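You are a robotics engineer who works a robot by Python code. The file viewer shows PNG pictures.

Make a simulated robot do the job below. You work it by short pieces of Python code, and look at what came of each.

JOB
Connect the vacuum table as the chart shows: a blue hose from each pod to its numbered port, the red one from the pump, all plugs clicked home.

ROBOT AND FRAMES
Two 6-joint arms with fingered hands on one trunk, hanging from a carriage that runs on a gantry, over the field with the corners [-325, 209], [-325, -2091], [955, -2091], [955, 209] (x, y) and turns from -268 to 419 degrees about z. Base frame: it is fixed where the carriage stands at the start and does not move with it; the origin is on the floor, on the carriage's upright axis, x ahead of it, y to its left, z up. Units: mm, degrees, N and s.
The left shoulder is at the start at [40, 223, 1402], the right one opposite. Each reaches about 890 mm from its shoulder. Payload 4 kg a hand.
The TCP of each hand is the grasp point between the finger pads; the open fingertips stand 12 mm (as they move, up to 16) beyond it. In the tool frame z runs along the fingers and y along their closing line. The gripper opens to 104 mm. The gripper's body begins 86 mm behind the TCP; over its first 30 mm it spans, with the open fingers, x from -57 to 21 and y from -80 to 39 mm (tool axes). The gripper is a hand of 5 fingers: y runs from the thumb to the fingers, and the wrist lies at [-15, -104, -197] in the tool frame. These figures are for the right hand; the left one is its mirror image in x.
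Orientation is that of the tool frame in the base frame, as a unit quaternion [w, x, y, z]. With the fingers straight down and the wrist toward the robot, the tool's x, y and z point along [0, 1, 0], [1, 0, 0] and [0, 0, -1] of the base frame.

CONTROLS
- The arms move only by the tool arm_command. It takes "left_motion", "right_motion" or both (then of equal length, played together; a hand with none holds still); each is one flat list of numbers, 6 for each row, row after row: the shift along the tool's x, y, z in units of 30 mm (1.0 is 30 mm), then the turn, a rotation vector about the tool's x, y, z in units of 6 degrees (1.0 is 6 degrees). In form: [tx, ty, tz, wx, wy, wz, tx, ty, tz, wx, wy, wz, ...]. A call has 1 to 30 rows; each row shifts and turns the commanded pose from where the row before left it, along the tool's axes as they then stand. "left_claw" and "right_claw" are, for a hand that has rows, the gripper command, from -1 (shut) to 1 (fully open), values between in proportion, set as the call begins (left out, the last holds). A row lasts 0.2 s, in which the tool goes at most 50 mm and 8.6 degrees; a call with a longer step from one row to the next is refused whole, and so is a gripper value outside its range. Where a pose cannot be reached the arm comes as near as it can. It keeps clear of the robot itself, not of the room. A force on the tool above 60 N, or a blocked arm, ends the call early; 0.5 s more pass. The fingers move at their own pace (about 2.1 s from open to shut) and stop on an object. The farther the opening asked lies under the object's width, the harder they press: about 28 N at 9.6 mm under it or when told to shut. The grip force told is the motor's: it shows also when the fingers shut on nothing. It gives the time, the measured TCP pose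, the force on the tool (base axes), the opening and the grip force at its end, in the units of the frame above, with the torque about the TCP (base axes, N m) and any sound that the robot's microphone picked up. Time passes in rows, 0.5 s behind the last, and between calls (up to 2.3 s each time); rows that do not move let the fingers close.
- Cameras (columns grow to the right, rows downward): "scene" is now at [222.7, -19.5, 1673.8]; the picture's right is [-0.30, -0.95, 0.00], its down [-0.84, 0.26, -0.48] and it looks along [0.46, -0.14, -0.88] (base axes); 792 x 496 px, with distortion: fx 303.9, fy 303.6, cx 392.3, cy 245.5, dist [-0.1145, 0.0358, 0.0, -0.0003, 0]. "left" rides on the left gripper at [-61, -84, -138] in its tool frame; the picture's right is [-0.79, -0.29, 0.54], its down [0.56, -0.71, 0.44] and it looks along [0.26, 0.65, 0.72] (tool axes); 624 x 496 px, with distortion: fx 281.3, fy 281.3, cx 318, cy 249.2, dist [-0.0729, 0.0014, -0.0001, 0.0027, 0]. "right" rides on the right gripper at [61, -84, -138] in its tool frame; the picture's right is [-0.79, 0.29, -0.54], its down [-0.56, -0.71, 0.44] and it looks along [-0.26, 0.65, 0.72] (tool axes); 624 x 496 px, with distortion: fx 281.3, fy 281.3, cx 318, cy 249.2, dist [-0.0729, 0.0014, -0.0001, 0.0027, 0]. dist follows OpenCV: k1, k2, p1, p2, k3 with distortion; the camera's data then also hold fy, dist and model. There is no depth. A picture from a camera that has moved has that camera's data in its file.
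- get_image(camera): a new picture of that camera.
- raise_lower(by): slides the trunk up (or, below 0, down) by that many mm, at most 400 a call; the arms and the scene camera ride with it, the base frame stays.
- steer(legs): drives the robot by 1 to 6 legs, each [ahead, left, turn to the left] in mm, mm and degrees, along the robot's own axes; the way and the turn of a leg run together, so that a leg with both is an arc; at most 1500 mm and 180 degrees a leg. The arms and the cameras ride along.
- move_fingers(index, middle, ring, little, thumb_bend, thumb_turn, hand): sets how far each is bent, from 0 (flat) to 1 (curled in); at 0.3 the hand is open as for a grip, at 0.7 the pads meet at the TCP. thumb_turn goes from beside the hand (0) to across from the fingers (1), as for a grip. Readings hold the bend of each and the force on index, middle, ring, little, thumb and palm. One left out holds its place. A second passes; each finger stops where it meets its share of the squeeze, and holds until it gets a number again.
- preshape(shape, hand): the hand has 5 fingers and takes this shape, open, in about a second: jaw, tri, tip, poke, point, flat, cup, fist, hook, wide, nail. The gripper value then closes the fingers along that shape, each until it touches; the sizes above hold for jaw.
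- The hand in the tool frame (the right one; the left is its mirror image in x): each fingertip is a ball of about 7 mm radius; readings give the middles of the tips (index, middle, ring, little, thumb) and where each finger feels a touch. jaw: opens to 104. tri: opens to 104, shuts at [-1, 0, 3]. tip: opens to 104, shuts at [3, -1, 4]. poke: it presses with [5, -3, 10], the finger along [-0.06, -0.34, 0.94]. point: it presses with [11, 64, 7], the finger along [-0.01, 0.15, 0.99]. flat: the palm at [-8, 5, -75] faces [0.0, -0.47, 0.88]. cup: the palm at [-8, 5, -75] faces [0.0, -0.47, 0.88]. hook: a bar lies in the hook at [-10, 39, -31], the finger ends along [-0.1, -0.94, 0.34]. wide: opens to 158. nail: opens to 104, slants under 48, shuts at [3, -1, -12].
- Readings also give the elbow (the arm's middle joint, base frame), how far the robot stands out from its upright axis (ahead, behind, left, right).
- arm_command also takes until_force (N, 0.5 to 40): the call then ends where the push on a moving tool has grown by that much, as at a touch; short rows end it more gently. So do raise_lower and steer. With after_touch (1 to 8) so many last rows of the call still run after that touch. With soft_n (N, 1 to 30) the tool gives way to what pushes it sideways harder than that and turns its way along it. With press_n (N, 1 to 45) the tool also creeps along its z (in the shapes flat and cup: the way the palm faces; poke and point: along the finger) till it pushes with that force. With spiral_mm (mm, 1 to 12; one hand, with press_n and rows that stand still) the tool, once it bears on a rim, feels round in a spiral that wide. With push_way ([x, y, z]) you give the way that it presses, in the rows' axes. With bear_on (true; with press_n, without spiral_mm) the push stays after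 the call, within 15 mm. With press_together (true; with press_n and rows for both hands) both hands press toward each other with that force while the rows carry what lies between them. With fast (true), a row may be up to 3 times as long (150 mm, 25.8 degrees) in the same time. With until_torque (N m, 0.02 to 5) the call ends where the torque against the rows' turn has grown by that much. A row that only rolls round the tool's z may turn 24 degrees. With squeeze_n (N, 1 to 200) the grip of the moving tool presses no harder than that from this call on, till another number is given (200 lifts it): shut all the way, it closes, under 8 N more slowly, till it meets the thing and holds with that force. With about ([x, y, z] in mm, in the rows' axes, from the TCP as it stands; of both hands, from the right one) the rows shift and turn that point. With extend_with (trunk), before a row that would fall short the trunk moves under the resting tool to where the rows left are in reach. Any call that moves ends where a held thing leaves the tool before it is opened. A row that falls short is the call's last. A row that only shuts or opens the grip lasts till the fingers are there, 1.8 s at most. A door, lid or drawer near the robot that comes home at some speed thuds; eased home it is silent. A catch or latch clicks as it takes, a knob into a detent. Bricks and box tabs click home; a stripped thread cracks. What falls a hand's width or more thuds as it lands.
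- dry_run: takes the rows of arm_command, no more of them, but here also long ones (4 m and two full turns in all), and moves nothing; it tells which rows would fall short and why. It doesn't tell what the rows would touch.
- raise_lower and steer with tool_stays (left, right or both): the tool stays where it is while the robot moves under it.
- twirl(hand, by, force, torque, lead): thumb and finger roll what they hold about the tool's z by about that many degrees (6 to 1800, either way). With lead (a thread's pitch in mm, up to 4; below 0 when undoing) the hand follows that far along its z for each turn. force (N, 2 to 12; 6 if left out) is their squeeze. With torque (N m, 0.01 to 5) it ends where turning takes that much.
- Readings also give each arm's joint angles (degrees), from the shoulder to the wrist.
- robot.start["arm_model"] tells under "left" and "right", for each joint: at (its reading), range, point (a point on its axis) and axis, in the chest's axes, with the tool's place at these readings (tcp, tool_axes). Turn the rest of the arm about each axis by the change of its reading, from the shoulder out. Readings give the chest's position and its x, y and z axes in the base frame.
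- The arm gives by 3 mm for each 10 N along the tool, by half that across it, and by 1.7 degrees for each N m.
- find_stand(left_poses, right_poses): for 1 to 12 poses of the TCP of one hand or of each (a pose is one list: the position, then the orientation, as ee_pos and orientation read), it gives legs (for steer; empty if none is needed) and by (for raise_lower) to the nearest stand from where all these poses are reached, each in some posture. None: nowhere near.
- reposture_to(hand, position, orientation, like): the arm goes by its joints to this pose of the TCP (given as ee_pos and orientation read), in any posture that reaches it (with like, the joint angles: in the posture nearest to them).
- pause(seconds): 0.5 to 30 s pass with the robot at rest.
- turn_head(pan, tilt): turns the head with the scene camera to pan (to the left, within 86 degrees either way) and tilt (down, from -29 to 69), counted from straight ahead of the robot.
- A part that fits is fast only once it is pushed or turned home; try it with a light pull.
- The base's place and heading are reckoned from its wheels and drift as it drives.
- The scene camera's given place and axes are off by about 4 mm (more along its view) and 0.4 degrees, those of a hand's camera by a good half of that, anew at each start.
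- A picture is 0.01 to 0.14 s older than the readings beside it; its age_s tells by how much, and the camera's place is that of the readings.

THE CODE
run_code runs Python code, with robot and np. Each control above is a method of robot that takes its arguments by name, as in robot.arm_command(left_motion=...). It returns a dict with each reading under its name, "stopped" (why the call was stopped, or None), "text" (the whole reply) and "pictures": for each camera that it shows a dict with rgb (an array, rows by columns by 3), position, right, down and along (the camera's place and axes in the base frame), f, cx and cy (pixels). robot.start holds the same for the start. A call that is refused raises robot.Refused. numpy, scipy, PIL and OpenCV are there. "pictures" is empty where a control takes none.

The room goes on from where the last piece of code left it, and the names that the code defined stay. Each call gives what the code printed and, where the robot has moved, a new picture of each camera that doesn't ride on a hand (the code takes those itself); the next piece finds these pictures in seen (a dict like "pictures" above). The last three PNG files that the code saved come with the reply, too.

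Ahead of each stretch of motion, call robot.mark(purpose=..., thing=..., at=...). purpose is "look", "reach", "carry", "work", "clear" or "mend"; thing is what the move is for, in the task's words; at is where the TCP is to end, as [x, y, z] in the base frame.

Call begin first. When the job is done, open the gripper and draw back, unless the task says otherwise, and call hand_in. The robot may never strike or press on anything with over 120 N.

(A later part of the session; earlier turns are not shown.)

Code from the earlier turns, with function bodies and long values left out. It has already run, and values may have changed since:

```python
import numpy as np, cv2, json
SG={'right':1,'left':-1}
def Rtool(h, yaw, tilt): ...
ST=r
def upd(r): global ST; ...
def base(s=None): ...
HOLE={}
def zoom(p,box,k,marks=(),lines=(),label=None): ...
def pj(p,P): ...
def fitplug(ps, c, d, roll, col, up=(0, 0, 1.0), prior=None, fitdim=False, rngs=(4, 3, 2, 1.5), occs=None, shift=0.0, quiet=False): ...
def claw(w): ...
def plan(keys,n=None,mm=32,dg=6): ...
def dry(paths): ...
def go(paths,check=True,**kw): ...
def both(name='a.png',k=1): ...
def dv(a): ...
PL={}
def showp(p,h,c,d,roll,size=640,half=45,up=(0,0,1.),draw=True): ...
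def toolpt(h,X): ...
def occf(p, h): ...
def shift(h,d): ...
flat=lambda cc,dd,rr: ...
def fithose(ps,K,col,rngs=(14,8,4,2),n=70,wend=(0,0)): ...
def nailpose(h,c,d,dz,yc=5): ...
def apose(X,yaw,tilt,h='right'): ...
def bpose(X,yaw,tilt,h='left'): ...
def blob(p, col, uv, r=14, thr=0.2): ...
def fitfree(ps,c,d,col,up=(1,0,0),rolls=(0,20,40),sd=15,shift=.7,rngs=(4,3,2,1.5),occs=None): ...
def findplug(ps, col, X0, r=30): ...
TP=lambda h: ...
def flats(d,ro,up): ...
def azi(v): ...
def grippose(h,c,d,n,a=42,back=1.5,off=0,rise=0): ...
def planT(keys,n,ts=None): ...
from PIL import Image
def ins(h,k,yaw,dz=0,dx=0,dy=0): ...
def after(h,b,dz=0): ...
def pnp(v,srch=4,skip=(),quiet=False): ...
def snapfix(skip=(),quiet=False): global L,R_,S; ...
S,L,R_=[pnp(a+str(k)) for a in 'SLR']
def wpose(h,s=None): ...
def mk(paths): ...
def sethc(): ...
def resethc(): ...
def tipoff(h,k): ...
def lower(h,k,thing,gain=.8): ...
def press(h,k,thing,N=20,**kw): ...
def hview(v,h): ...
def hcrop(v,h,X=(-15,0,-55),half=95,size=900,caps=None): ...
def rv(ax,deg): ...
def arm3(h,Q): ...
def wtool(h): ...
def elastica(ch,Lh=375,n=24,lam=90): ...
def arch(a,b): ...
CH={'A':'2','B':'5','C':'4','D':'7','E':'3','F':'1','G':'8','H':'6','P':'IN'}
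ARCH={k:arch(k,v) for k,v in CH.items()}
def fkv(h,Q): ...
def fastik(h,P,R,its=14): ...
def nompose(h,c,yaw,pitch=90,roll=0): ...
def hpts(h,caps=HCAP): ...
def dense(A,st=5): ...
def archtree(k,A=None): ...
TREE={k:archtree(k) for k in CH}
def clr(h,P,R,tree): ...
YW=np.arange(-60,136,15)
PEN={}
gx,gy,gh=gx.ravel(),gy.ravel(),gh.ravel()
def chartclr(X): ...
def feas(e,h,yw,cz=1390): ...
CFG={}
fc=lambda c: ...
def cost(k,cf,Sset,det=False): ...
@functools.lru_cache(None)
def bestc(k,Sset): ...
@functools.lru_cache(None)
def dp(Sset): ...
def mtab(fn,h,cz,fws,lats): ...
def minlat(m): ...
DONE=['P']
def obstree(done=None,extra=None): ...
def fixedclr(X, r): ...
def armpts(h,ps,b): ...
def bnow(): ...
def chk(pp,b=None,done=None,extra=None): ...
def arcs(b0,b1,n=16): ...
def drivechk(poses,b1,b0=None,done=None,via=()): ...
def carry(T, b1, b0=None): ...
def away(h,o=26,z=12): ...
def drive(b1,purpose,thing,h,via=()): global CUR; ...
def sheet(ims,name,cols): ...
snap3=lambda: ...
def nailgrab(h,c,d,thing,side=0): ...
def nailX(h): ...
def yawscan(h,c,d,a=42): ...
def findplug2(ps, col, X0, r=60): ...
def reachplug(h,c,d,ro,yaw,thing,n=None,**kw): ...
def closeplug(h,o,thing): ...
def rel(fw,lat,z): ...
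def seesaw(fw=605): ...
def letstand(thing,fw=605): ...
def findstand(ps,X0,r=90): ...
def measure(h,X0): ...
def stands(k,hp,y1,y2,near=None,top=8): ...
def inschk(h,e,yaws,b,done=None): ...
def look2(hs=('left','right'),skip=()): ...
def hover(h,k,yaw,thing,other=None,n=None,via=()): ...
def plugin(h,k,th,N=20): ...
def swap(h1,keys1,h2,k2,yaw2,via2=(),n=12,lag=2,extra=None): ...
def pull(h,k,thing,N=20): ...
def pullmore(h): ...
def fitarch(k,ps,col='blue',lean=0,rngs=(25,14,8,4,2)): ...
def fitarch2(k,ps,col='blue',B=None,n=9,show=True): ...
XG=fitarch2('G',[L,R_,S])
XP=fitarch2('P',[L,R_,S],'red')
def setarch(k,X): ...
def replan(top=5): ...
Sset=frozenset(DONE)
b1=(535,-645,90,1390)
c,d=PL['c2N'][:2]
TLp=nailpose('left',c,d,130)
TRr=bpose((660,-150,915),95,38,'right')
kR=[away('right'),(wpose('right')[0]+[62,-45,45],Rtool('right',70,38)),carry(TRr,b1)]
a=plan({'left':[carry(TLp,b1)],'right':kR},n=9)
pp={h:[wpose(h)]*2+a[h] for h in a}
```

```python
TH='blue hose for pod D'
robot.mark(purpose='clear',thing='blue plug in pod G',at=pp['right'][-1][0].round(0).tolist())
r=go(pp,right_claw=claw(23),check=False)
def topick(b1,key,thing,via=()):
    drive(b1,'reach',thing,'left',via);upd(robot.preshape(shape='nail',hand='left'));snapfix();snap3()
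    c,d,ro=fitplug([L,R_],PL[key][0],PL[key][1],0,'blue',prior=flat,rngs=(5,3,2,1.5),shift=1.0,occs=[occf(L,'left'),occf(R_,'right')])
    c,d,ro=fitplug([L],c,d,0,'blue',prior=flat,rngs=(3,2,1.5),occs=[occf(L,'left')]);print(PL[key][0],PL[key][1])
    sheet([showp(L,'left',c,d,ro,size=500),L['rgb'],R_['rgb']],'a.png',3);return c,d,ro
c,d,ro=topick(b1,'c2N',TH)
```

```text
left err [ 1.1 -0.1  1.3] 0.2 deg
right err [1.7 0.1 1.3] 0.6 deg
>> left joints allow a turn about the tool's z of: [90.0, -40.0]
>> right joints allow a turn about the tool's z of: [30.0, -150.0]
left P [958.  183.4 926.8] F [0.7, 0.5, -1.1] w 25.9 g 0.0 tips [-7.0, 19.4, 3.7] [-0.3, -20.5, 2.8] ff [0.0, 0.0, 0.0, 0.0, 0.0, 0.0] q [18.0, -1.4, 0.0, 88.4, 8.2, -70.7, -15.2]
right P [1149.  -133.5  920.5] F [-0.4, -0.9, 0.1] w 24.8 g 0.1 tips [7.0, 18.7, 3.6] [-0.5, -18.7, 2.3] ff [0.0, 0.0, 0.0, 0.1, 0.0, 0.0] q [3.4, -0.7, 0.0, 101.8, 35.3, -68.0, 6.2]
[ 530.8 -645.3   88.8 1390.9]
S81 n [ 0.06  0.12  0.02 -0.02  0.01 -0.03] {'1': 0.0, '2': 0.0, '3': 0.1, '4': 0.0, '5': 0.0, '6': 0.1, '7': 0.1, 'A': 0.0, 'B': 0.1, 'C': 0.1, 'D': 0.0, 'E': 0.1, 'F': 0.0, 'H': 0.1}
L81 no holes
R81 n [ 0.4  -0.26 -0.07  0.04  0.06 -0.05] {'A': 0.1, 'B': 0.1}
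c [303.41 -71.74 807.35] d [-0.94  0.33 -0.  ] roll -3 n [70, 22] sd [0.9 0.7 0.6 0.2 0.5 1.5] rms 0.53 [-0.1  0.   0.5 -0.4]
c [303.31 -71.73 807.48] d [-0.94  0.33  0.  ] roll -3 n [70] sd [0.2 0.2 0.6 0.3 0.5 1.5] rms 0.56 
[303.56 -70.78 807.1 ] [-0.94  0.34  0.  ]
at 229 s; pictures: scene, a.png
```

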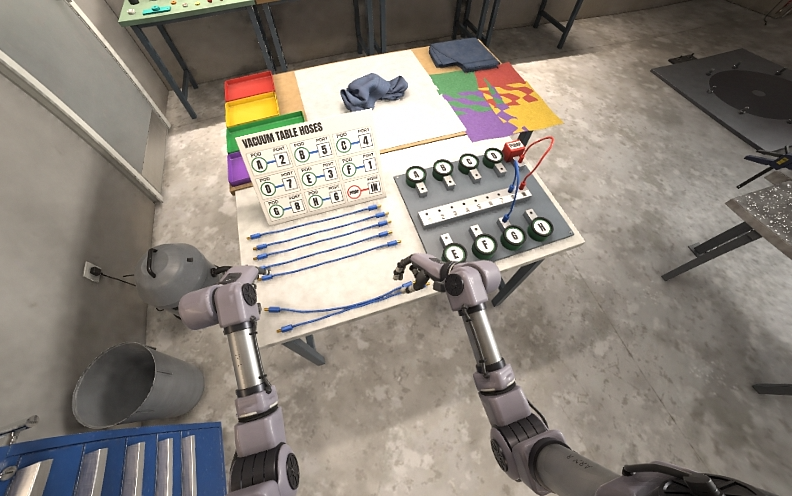

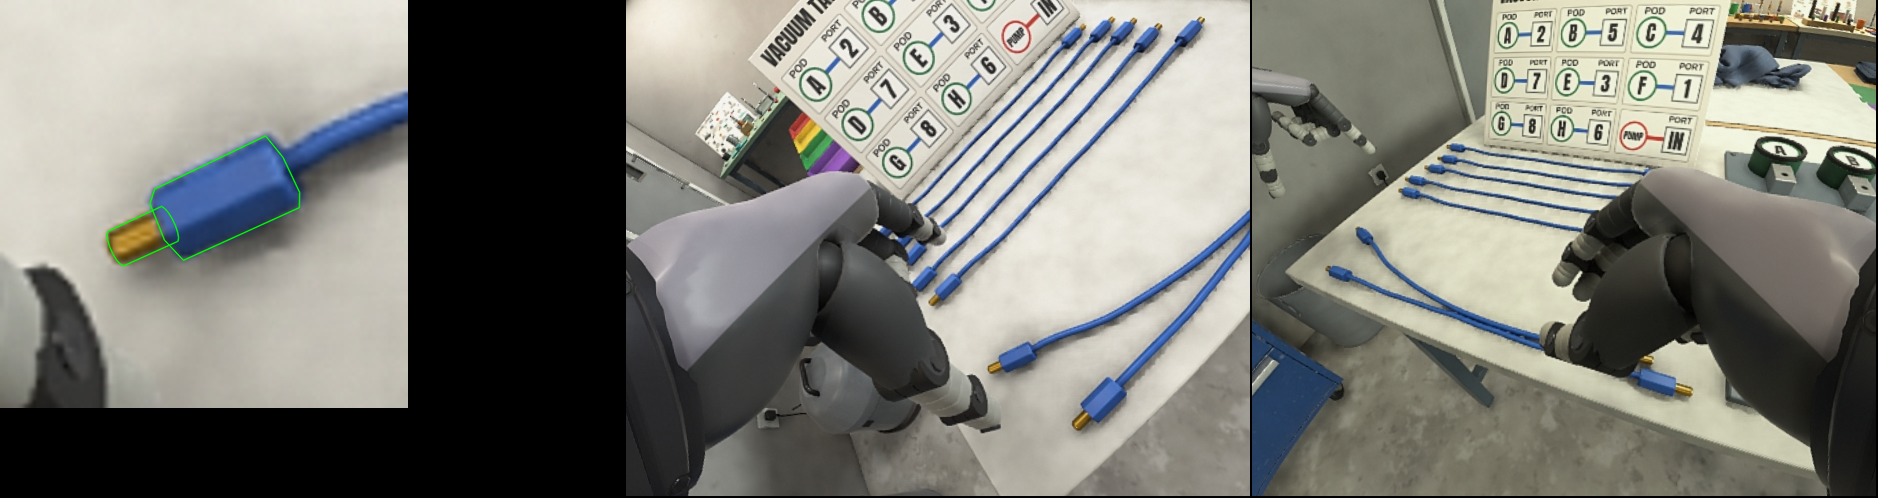

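```python
def pick(c,d,thing,side=0,w=25):
    T=nailpose('left',c,d,22);T=(T[0]+dv(azi(d)-90)*side*.3,T[1])
    pp=plan({'left':[T]},n=7);chk(pp)
    robot.mark(purpose='reach',thing=thing,at=nailpose('left',c,d,0)[0].round(0).tolist())
    if not go(pp,left_claw=claw(w)): return False
    snap3();c2,d2,ro=fitplug([L],c,d,0,'blue',prior=flat,rngs=(4,3,2,1.5),occs=[occf(L,'left')]);im=showp(L,'left',c2,d2,ro,size=560)
    if np.linalg.norm(c2-c)>5 or abs(azi(d2*-1)-azi(-d))>5: print('fit jumped');sheet([im],'a.png',1);return False
    ok=nailgrab('left',c2,d2,thing,side);snap3()
    sheet([im,zoom(L,(215,205,415,405),3),showp(R_,'left',c2,d2,ro,size=560,half=55,draw=False)],'a.png',3);return ok
pick(c,d,TH)
```

```text
left marg [10, 10, 10, 10, 10, 11, 11] J4min 71 J6 -69 -51
   hoses [727, 727, 726, 726, 726, 725, 725] 
   fixed [281, 275, 269, 263, 259, 256, 255]
left err [-0.5 -0.1 -1.6] 0.3 deg
>> left joints allow a turn about the tool's z of: [70.0, -110.0]
left P [299.2 -69.7 815.9] F [0.0, -0.6, -1.0] w 27.5 g 0.0 tips [-8.2, 18.9, -11.4] [0.0, -22.0, -13.6] ff [0.0, 0.1, 0.0, 0.0, 0.0, 0.1] q [16.2, -0.4, 0.0, 71.3, 9.8, -51.5, -16.9]
c [305.15 -71.95 808.79] d [-0.94  0.34 -0.  ] roll 2 n [51] sd [0.1 0.4 0.6 0.6 0.6 2.4] rms 0.84 
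left err [ 1.1 -0.1  1.4] 0.4 deg
>> left joints allow a turn about the tool's z of: [60.0, -100.0]
left P [302.7 -69.9 800.9] F [-0.3, -0.1, -0.8] w 24.2 g 0.0 tips [-8.2, 18.9, -11.4] [-0.7, -21.0, -12.8] ff [0.0, 0.0, 0.0, 0.0, 0.1, 0.0] q [17.2, -0.8, 0.0, 67.0, 9.6, -48.7, -17.4]
left P [302.8 -69.3 796.6] F [-0.1, 0.2, -0.2] w 24.2 g 0.0 tips [-8.2, 18.9, -11.4] [-0.7, -21.0, -12.8] ff [0.0, 0.1, 0.0, 0.0, 0.0, 0.0] q [17.4, -0.7, 0.0, 66.1, 9.9, -48.0, -17.6]
None
left P [302.5 -69.2 794.9] F [0.6, -0.6, 3.8] w 13.2 g 7.2 tips [-7.1, 11.1, -12.7] [0.0, -16.6, -14.1] ff [5.3, 0.0, 0.1, 0.0, 6.5, 0.0] q [17.5, -0.7, 0.0, 65.6, 9.8, -47.5, -17.6]
[[-5.7, 6.5, -12.9], None, None, None, [-0.8, -9.9, -11.2]] 234.7
at 235 s; pictures: scene, a.png
```

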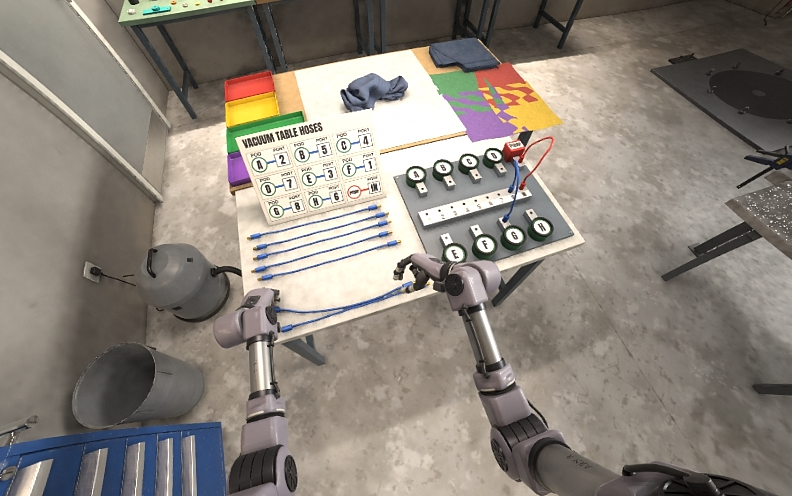

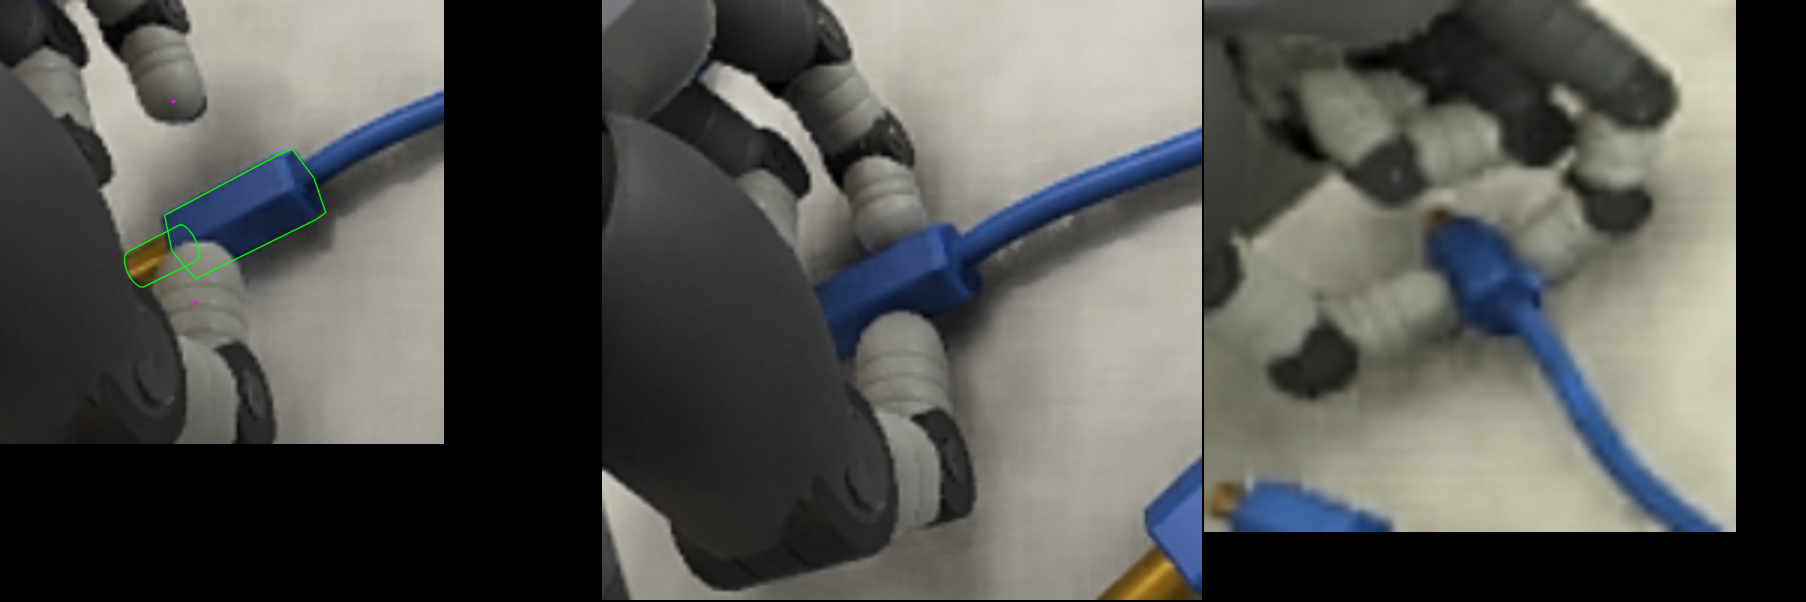

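```python
def lift(thing,fw=672,lat=-92,toe=28,z=1191,run=True):
    X=nailX('left');hd=base()[2];y0=azi(wpose('left')[1][:,1]);E=rel(fw,lat,z);yE=hd-toe;u=E-X;r_=dv(hd-90);f_=dv(hd)
    mid=lambda tl,tf,zz:np.r_[(X+r_*(u@r_)*tl+f_*(u@f_)*tf)[:2],zz]
    kL=[shift('left',[0,0,16]),apose(mid(.1,.2,897),y0+(yE-y0)*.25,-5,'left'),apose(mid(.42,.65,1030),y0+(yE-y0)*.68,-5,'left'),apose(mid(.8,.93,1140),y0+(yE-y0)*.92,-5,'left'),apose(E,yE,-5,'left')]
    a=plan({'left':kL},n=26)['left']
    b=plan({'right':[bpose(rel(fw-110,92,900),hd+10,40,'right'),bpose(rel(fw-85,68,872),hd+14,40,'right')]},n=10)['right']
    pp={'left':a,'right':[wpose('right')]*16+b};chk(pp)
    if not run: return
    robot.mark(purpose='carry',thing=thing,at=a[-1][0].round(0).tolist())
    r=go(pp,squeeze_n=11,right_claw=claw(34))
    if r:
        print(ST.get('left_touch'));upd(robot.pause(seconds=0.6));snap3();both('b.png',1.2);return measure('right',rel(fw-85,10,828))
o=lift(TH)
```

```text
left marg [10, 10, 10, 10, 9, 8, 8, 7, 7, 7, 7, 7, 7, 7, 6, 6, 6, 6, 5, 5, 5, 5, 4, 4, 4, 3] J4min 67 J6 -93 -49
   hoses [720, 721, 721, 720, 717, 712, 707, 704, 701, 697, 693, 689, 685, 679, 673, 666, 660, 654, 648, 643, 639, 635, 632, 629, 627, 625] 
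   fixed [252, 253, 254, 255, 254, 254, 255, 258, 261, 264, 267, 270, 274, 278, 282, 287, 291, 295, 300, 305, 309, 314, 318, 321, 324, 327]
right marg [10, 10, 10, 10, 10, 10, 10, 10, 10, 10, 10, 10, 10, 10, 10, 10, 10, 9, 9, 9, 8, 8, 8, 8, 9, 9] J4min 65 J6 -68 -61
   hoses [317, 317, 317, 317, 317, 317, 317, 317, 317, 317, 317, 317, 317, 317, 317, 317, 313, 307, 300, 293, 288, 283, 280, 279, 278, 278] 
   fixed [116, 116, 116, 116, 116, 116, 116, 116, 116, 116, 116, 116, 116, 116, 116, 116, 116, 116, 118, 121, 124, 126, 127, 125, 123, 122]
   hands [288, 289, 289, 288, 286, 284, 283, 285, 288, 292, 286, 279, 273, 267, 261, 256, 252, 248, 245, 243, 237, 230, 223, 218, 213, 211]
left err [-1.6 -1.6 -0.5] 0.3 deg
right err [-0.8 -1.5  1. ] 0.4 deg
>> left joints allow a turn about the tool's z of: [70.0, -10.0]
>> right joints allow a turn about the tool's z of: [50.0, -30.0]
left P [ 447.6   30.6 1177.9] F [0.0, 1.1, 0.4] w 8.3 g 11.2 tips [-6.5, 9.2, -11.8] [-0.3, -13.2, -12.7] ff [9.9, 0.0, 0.0, 0.1, 10.6, 0.0] q [51.2, -18.7, 0.0, 77.9, -5.3, -93.2, -20.9]
right P [611.3 -60.2 877.2] F [-0.1, 0.8, -0.1] w 34.5 g 0.1 tips [8.1, 24.3, 4.2] [0.1, -25.1, 2.8] ff [0.0, 0.0, 0.0, 0.1, 0.1, 0.0] q [24.2, -4.4, 0.0, 66.4, 41.7, -61.6, -10.3]
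[[-3.9, 5.3, -7.3], None, None, None, [-1.8, -9.1, -7.7]]
[553.22 -60.84 826.  ] 0.832895508409316
  roll0 0 -> -16 [552.7 -61.3 828.1] [ 0.05 -0.06 -1.  ] 66.3
  roll0 20 -> 40 [552.5 -61.1 827.7] [ 0.05 -0.06 -1.  ] 65.9
  roll0 40 -> 44 [552.7 -61.3 828. ] [ 0.05 -0.06 -1.  ] 66.4
tip [554.21 -63.05 800.33] lean 4.725064099644931
flats [-44, -104, -164, 136, 76, 16]
[(90, -2, 59, 816), (96, 0, 56, 816), (102, 3, 51, 816), (108, 6, 43, 816), (114, 10, 30, 816)]
at 241 s; pictures: scene, b.png, a.png
```

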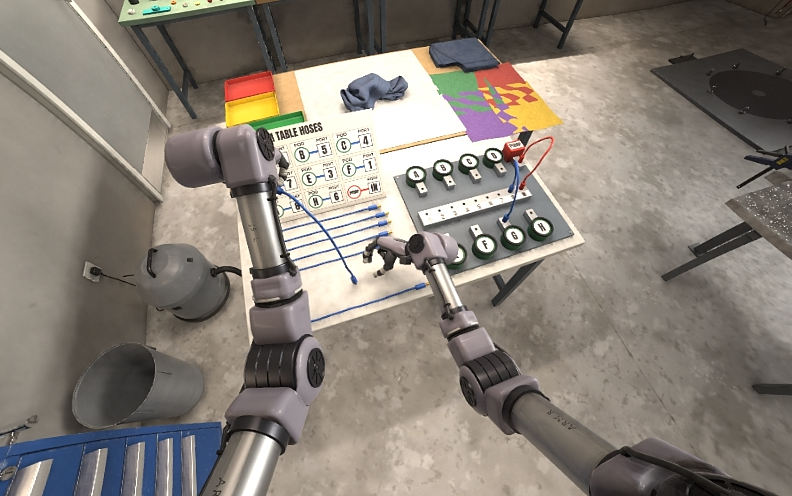

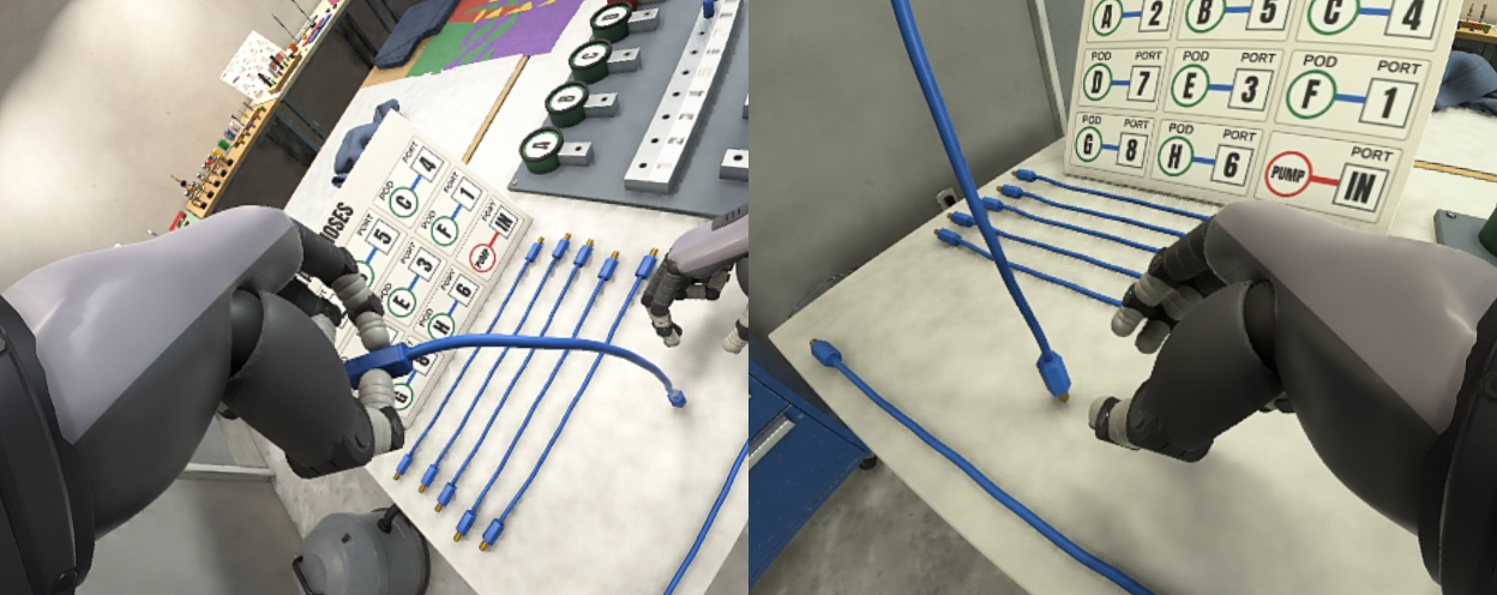

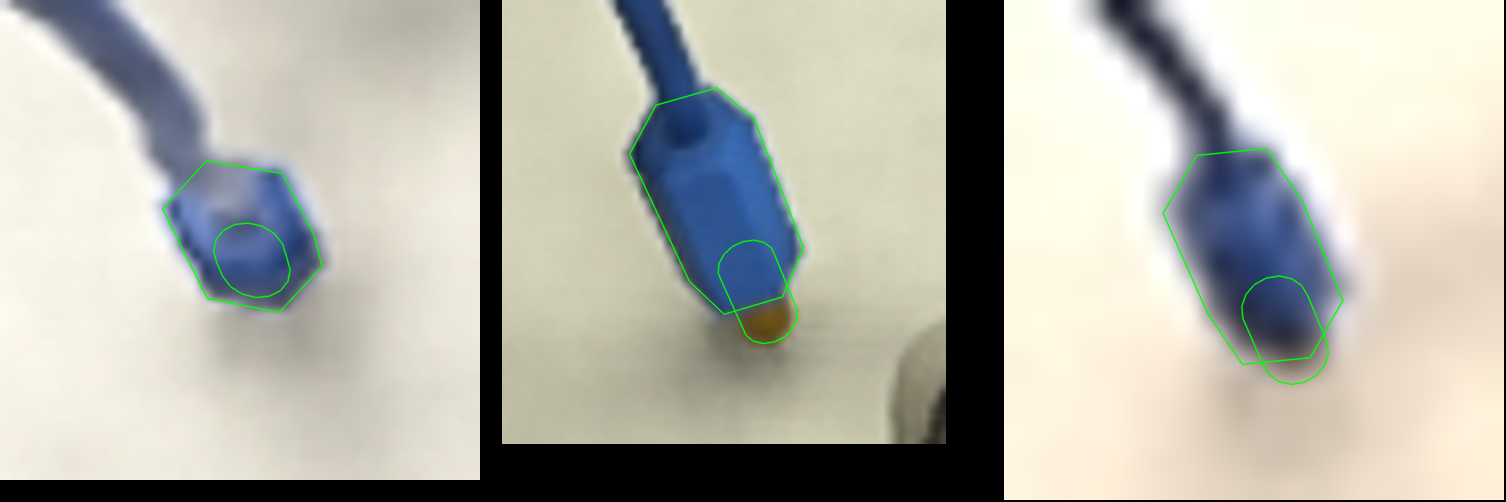

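```python
def takeplug(h,o,yaw,thing):
    o2=reachplug(h,*o,yaw,thing)
    if o2 is None: return False
    if np.linalg.norm(toolpt(h,o2[0])-[-3.2*SG[h],-.5,5.9])>5.5: print('off');return False
    im=np.array(Image.open('a.png'));closeplug(h,o2,thing);Image.fromarray(im).save('b.png');return True
takeplug('right',o,112,TH)
```

```text
right marg [9, 10, 10, 11, 11, 10, 9] J4min 33 J6 -60 -56
   hoses [280, 281, 285, 292, 301, 311, 318] 
   fixed [122, 120, 117, 118, 121, 124, 128]
right err [ 2.2 -1.6  0.3] 0.1 deg
>> right joints allow a turn about the tool's z of: [70.0, 0.0]
right P [555.3 -61.1 834.9] F [0.4, 0.1, -0.2] w 33.1 g 0.1 tips [8.7, 22.1, 3.8] [-0.1, -24.8, 3.4] ff [0.0, 0.1, 0.0, 0.1, 0.0, 0.1] q [37.3, -8.8, 0.0, 38.1, 41.2, -57.0, -22.0]
c [552.96 -61.67 829.38] d [ 0.05 -0.07 -1.  ] roll 43 n [29, 19] sd [0.6 0.5 1.  0.5 0.6 1.5] rms 0.36 [-0.1  0.2 -0.5 -0.1]
in tool [-1.5  0.8  5.8] [-0.64  0.    0.77] [[8.7, 22.1, 3.8], [-10.5, 22.9, 4.5], [-26.0, -7.4, -55.7], [-42.1, -10.6, -61.9], [-0.1, -24.8, 3.4]]
right err [-0.1 -0.  -0.4] 0.0 deg
>> right joints allow a turn about the tool's z of: [70.0, 0.0]
right P [553.7 -60.4 835.4] F [-0.2, -0.3, 0.5] w 9.4 g 20.7 tips [5.7, 11.5, 3.6] [-0.5, -13.2, 2.5] ff [7.9, 8.5, 0.0, 0.0, 15.1, 0.1] q [37.3, -9.0, 0.0, 38.1, 41.1, -57.0, -21.8]
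[[5.7, 11.5, 3.6], [-10.6, 9.5, 4.1], [-25.8, -6.9, -58.4], [-41.7, -10.7, -64.0], [-0.5, -13.2, 2.5]] [[5.3, 7.1, 3.4], [-7.6, 6.6, 9.1], None, None, [0.4, -8.0, 4.4]]
right in hand [-2.8 -0.4  5.5] [-0.64  0.    0.77] [-0.33 -0.9  -0.27]
c [552.4  -61.42 829.36] d [-0.   -0.2  -0.98] roll 4 n [13, 18] sd [0.4 0.4 0.8 0.8 0.9 2.2] rms 0.43 [-0.1  0.1 -0.1 -0.2]
right in hand [-2.5  0.   5.7] [-0.56 -0.11  0.82] [-0.25 -0.92 -0.29]
at 245 s; pictures: scene, a.png, b.png
```

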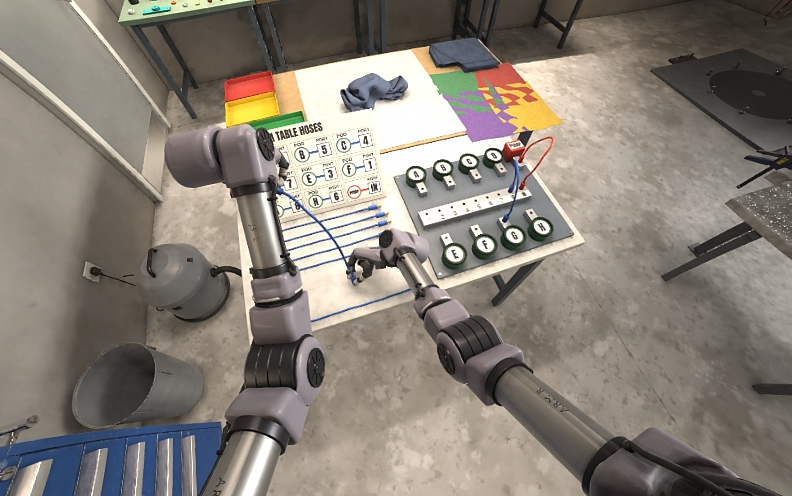

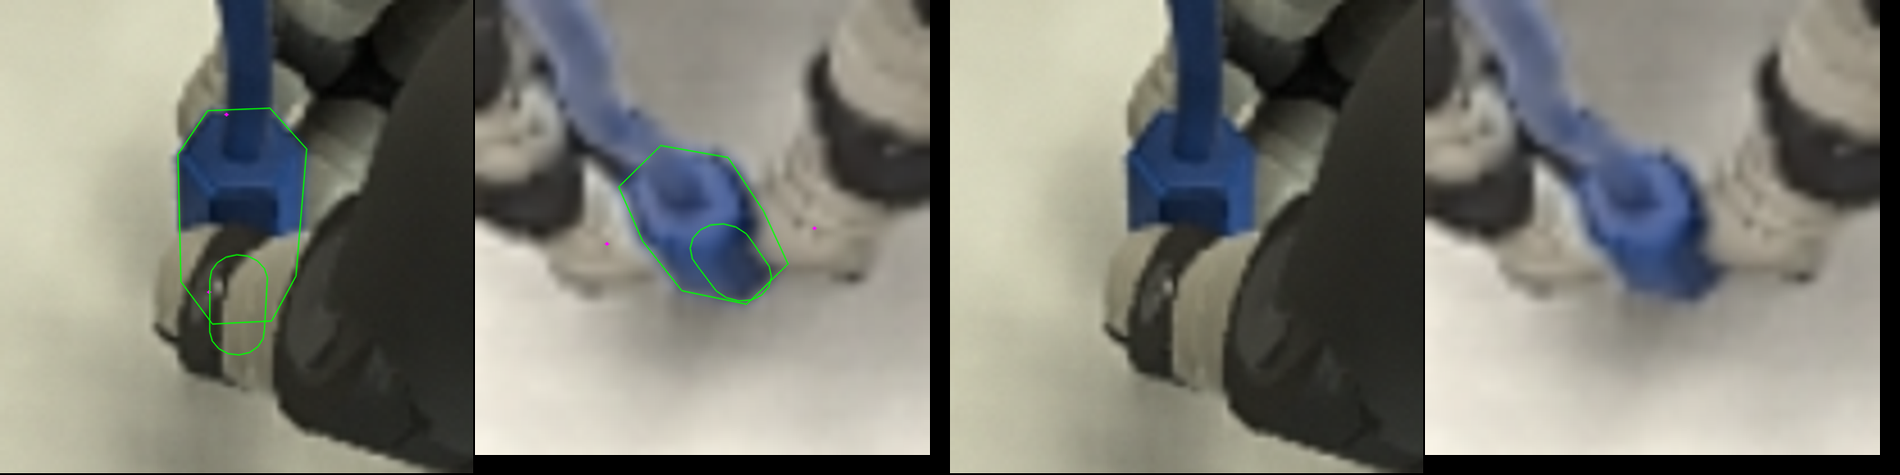

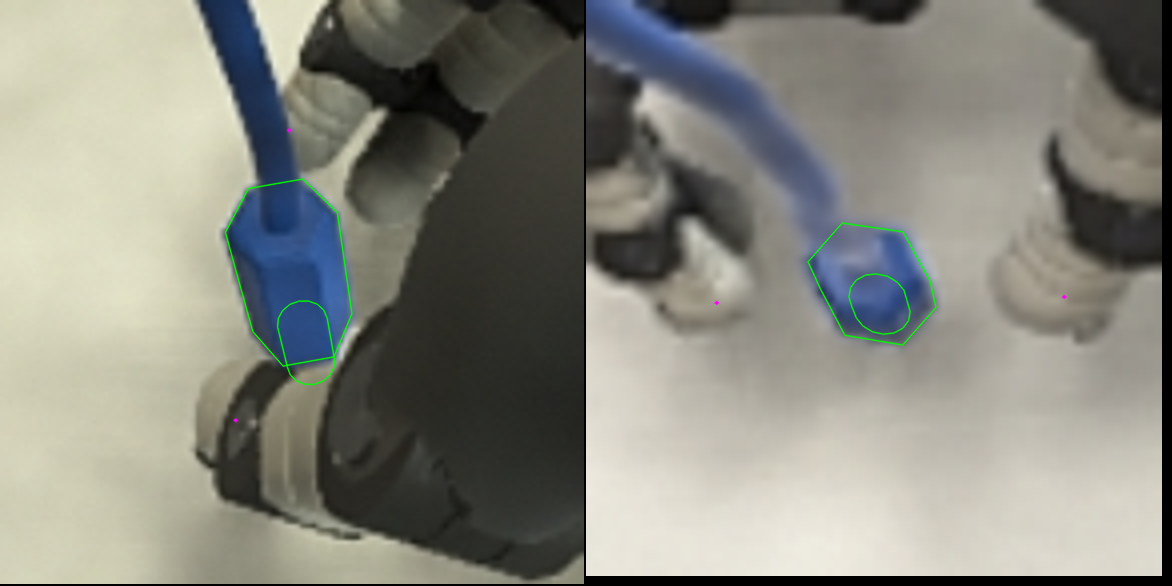

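```python
def trade(thing,fw=600):
    pp=seesaw(fw);chk(pp)
    robot.mark(purpose='carry',thing=thing,at=pp['left'][-1][0].round(0).tolist())
    if not go(pp): return None
    if ST['left_gripper_width']<4 or ST['right_gripper_width']<3 or ST['right_grasp_force']<25: print('grip?');snap3();both('b.png',1.2);return None
    letstand(thing,fw);return measure('left',rel(fw,-15,828))
o=trade(TH)
```

```text
left marg [4, 4, 5, 5, 5, 6, 6, 5, 5, 5, 5, 5, 5, 5, 4, 3, 3, 3, 2, 2, 2, 1] J4min 56 J6 -95 -47
   hoses [631, 637, 643, 649, 655, 660, 663, 666, 667, 669, 671, 671, 665, 650, 634, 618, 604, 588, 573, 558, 546, 537] 
   fixed [330, 331, 332, 333, 332, 331, 328, 323, 314, 303, 292, 281, 271, 262, 253, 247, 243, 240, 237, 236, 235, 234]
right marg [7, 6, 5, 4, 3, 3, 2, 2, 3, 4, 4, 3, 3, 3, 2, 2, 1, 1, 1, 1, 0, 0] J4min 44 J6 -89 -58
   hoses [317, 316, 316, 316, 317, 319, 322, 323, 322, 323, 324, 325, 331, 340, 351, 361, 370, 379, 388, 395, 401, 406] 
   fixed [132, 137, 145, 152, 156, 162, 161, 160, 163, 166, 171, 184, 201, 220, 238, 255, 269, 282, 294, 303, 311, 317]
   hands [179, 183, 185, 189, 193, 195, 197, 200, 206, 212, 214, 211, 214, 210, 202, 195, 190, 182, 175, 168, 162, 157]
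left err [ 1.6 -0.7  1.6] 0.3 deg
right err [-1.4  3.  -0. ] 0.5 deg
>> left joints allow a turn about the tool's z of: [30.0, 0.0]
>> right joints allow a turn about the tool's z of: [0.0, -100.0]
left P [514.5 -53.8 827.5] F [-0.7, 0.0, 0.5] w 8.0 g 11.1 tips [-6.5, 9.2, -11.8] [-0.3, -13.2, -12.7] ff [11.0, 0.0, 0.0, 0.0, 10.8, 0.0] q [24.4, -12.1, 0.0, 56.9, 26.5, -47.5, -8.6]
right P [ 656.6   -1.6 1129.6] F [-0.6, 0.1, -1.7] w 6.5 g 28.0 tips [5.7, 11.5, 3.6] [1.3, -13.3, 1.2] ff [13.8, 13.7, 0.1, 0.1, 26.2, 0.0] q [39.4, -17.5, 0.0, 89.8, -3.1, -89.2, -19.7]
left err [-0.7  1.  -0.3] 0.5 deg
>> left joints allow a turn about the tool's z of: [30.0, -20.0]
left P [489.5 -54.5 859.9] F [0.8, 0.0, -0.8] w 40.5 g 0.1 tips [-7.4, 27.5, -12.3] [0.4, -29.6, -13.2] ff [0.1, 0.0, 0.0, 0.1, 0.0, 0.0] q [24.3, -7.4, 0.0, 63.1, 36.5, -57.1, -9.9]
[528.4  -43.32 832.  ] 0.8735789977473228
  roll0 0 -> -18 [527.9 -44.7 828.3] [-0.   -0.06 -1.  ] 72.4
  roll0 20 -> 41 [528.  -44.5 827.9] [ 0.   -0.06 -1.  ] 71.5
  roll0 40 -> 41 [528.  -44.6 827.8] [ 0.   -0.06 -1.  ] 71.9
tip [527.89 -46.44 800.52] lean 3.6223246487616185
flats [18, -42, -102, -162, 138, 78]
[(72, 10, 34, 816), (78, 6, 45, 816), (84, 3, 51, 816), (90, 0, 55, 816), (96, -2, 58, 816)]
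at 254 s; pictures: scene, b.png, a.png
```

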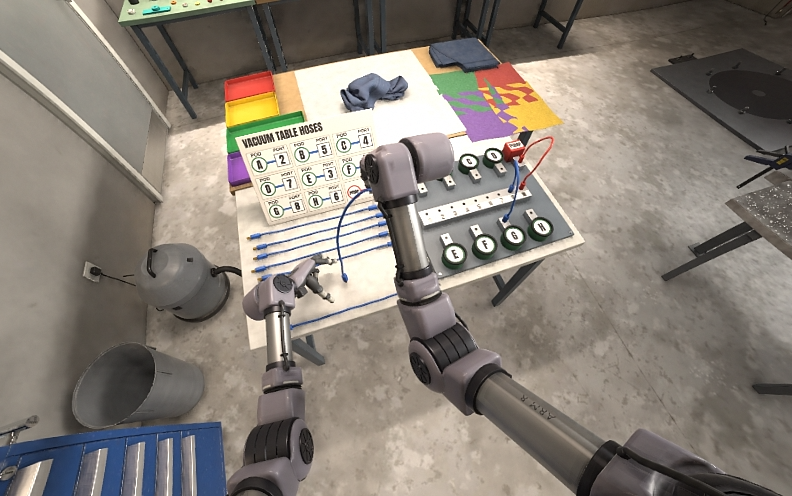

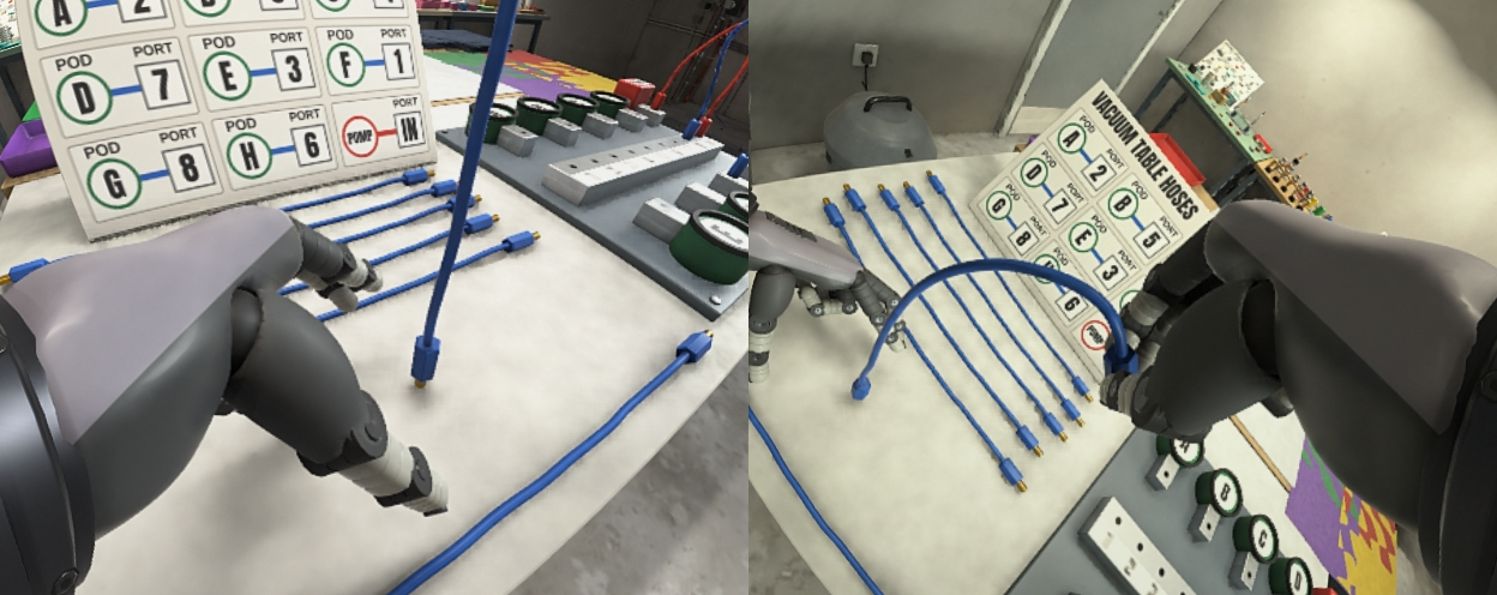

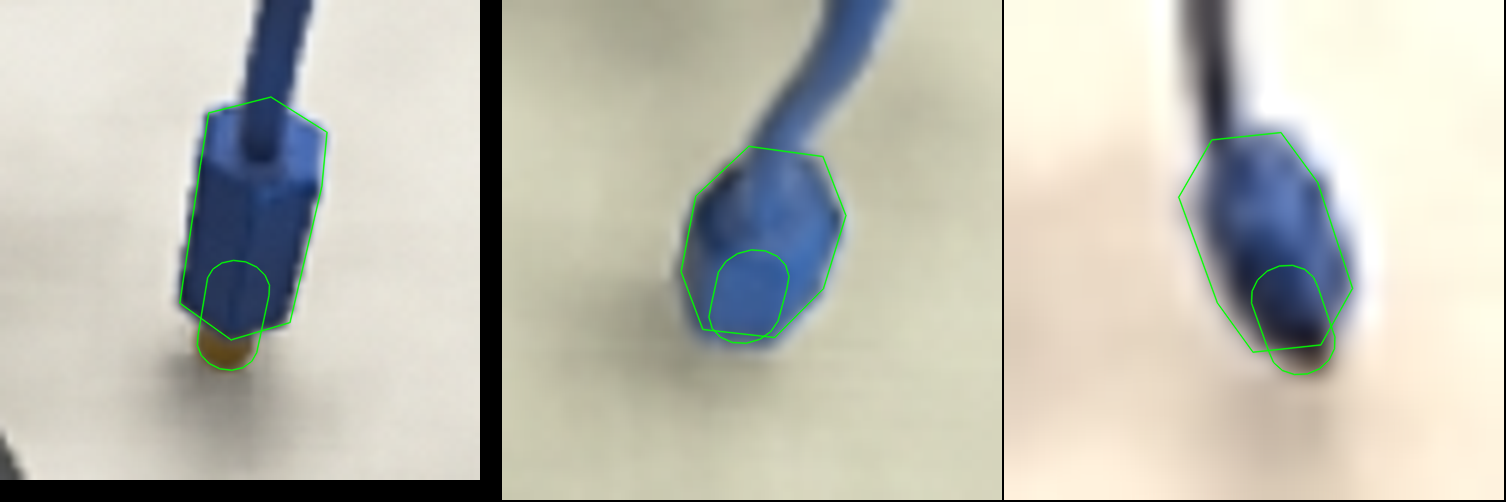

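```python
takeplug('left',o,78,TH)
def stand1(h,e,yaw,top=6,near=None,hmin=-40):
    from scipy.ndimage import minimum_filter
    m=feas(e,h,yaw).astype(float);sh=(len(np.unique(gx)),len(np.unique(gy)),len(np.unique(gh)));mr=minimum_filter(m.reshape(sh),size=(3,3,1),mode='nearest').ravel()
    x0,y0,h0=base() if near is None else near;dist=np.hypot(gx-x0,gy-y0)+3*abs(gh-h0)
    i=np.argsort(-(np.minimum(mr,3)-dist/200))[:top];print(h,e,yaw,[((int(gx[j]),int(gy[j]),int(gh[j])),round(m[j],1),round(mr[j],1)) for j in i])
for y in(-60,-55): stand1('right','7',y)
for y in(0,15,30): stand1('left','D',y,near=(560,195,10))
```

```text
left marg [7, 8, 9, 9, 8, 7, 7] J4min 44 J6 -56 -49
   hoses [558, 555, 550, 543, 535, 527, 522] 
   fixed [236, 228, 221, 218, 218, 220, 222]
left err [-0.2 -0.1 -1.6] 0.2 deg
>> left joints allow a turn about the tool's z of: [10.0, -70.0]
left P [526.7 -43.1 833.2] F [0.0, 0.5, -0.3] w 32.0 g 0.0 tips [-8.1, 22.8, 4.5] [0.2, -25.2, 2.4] ff [0.0, 0.1, 0.0, 0.0, 0.0, 0.0] q [32.2, -9.4, 0.0, 45.1, 39.2, -49.6, -11.3]
c [528.93 -46.94 829.76] d [-0.01 -0.07 -1.  ] roll -19 n [32, 19] sd [0.5 0.5 0.9 0.6 0.5 1.3] rms 0.51 [ 0.3  0.6  1.  -0.7]
in tool [ 0.1 -3.1  4.7] [ 0.65 -0.01  0.76] [[-8.1, 22.8, 4.5], [10.4, 23.2, 4.0], [26.5, -6.4, -55.6], [41.9, -9.5, -60.9], [0.2, -25.2, 2.4]]
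left err [-0.5  0.4  0.2] 0.0 deg
>> left joints allow a turn about the tool's z of: [20.0, -30.0]
left P [527.1 -45.1 836.2] F [0.4, 0.0, 0.4] w 6.4 g 27.7 tips [-5.8, 6.5, 4.2] [-0.7, -10.2, 1.5] ff [11.2, 14.9, 0.0, 0.0, 25.7, 0.0] q [31.1, -9.6, 0.0, 47.5, 38.3, -50.5, -10.3]
[[-5.8, 6.5, 4.2], [10.4, 11.4, 3.3], [26.0, -7.7, -61.3], [42.2, -7.9, -65.3], [-0.7, -10.2, 1.5]] [[-4.5, 4.9, 1.0], [9.2, 8.4, 3.9], None, None, [1.3, -6.4, 2.3]]
left in hand [ 2.6 -1.   6.4] [ 0.65 -0.01  0.76] [-0.65  0.52  0.56]
c [528.43 -43.82 830.24] d [ 0.16 -0.07 -0.98] roll 4 n [0, 9] sd [0.8 0.6 1.9 2.  1.7 3.8] rms 0.42 [ 0.   0.   0.  -0.1]
left in hand [3.  1.9 5.1] [0.51 0.03 0.86] [-0.77  0.46  0.44]
right 7 -60 [((390, 170, 15), np.float64(6.2), np.float64(3.4)), ((390, 185, 15), np.float64(7.2), np.float64(4.4)), ((405, 185, 15), np.float64(5.4), np.float64(2.8)), ((405, 170, 15), np.float64(4.4), np.float64(1.6)), ((420, 185, 15), np.float64(4.0), np.float64(1.5)), ((405, 155, 15), np.float64(3.4), np.float64(0.6))]
right 7 -55 [((390, 110, 20), np.float64(5.8), np.float64(3.1)), ((390, 125, 20), np.float64(6.6), np.float64(3.9)), ((405, 140, 20), np.float64(6.0), np.float64(3.5)), ((390, 140, 20), np.float64(7.6), np.float64(4.9)), ((375, 140, 20), np.float64(9.3), np.float64(6.6)), ((420, 155, 20), np.float64(6.1), np.float64(3.8))]
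left D 0 [((570, 5, 10), np.float64(9.8), np.float64(6.7)), ((570, -10, 10), np.float64(11.7), np.float64(8.7)), ((585, -10, 10), np.float64(10.6), np.float64(7.7)), ((600, -10, 10), np.float64(9.7), np.float64(6.9)), ((570, -25, 10), np.float64(13.6), np.float64(4.2)), ((585, -25, 10), np.float64(12.6), np.float64(9.7))]
left D 15 [((540, 20, 5), np.float64(6.2), np.float64(3.2)), ((525, 20, 5), np.float64(7.4), np.float64(4.3)), ((555, 5, 5), np.float64(7.0), np.float64(4.3)), ((570, 5, 5), np.float64(6.3), np.float64(3.8)), ((540, -10, 10), np.float64(6.8), np.float64(3.7)), ((540, 5, 5), np.float64(8.0), np.float64(5.1))]
left D 30 [((495, 50, -5), np.float64(6.5), np.float64(3.9)), ((525, 35, -5), np.float64(6.6), np.float64(4.2)), ((480, 50, -5), np.float64(7.9), np.float64(4.9)), ((510, 35, -5), np.float64(7.2), np.float64(4.7)), ((495, 20, 0), np.float64(6.5), np.float64(3.4)), ((495, 35, -5), np.float64(8.1), np.float64(5.5))]
at 257 s; pictures: scene, a.png, b.png
```

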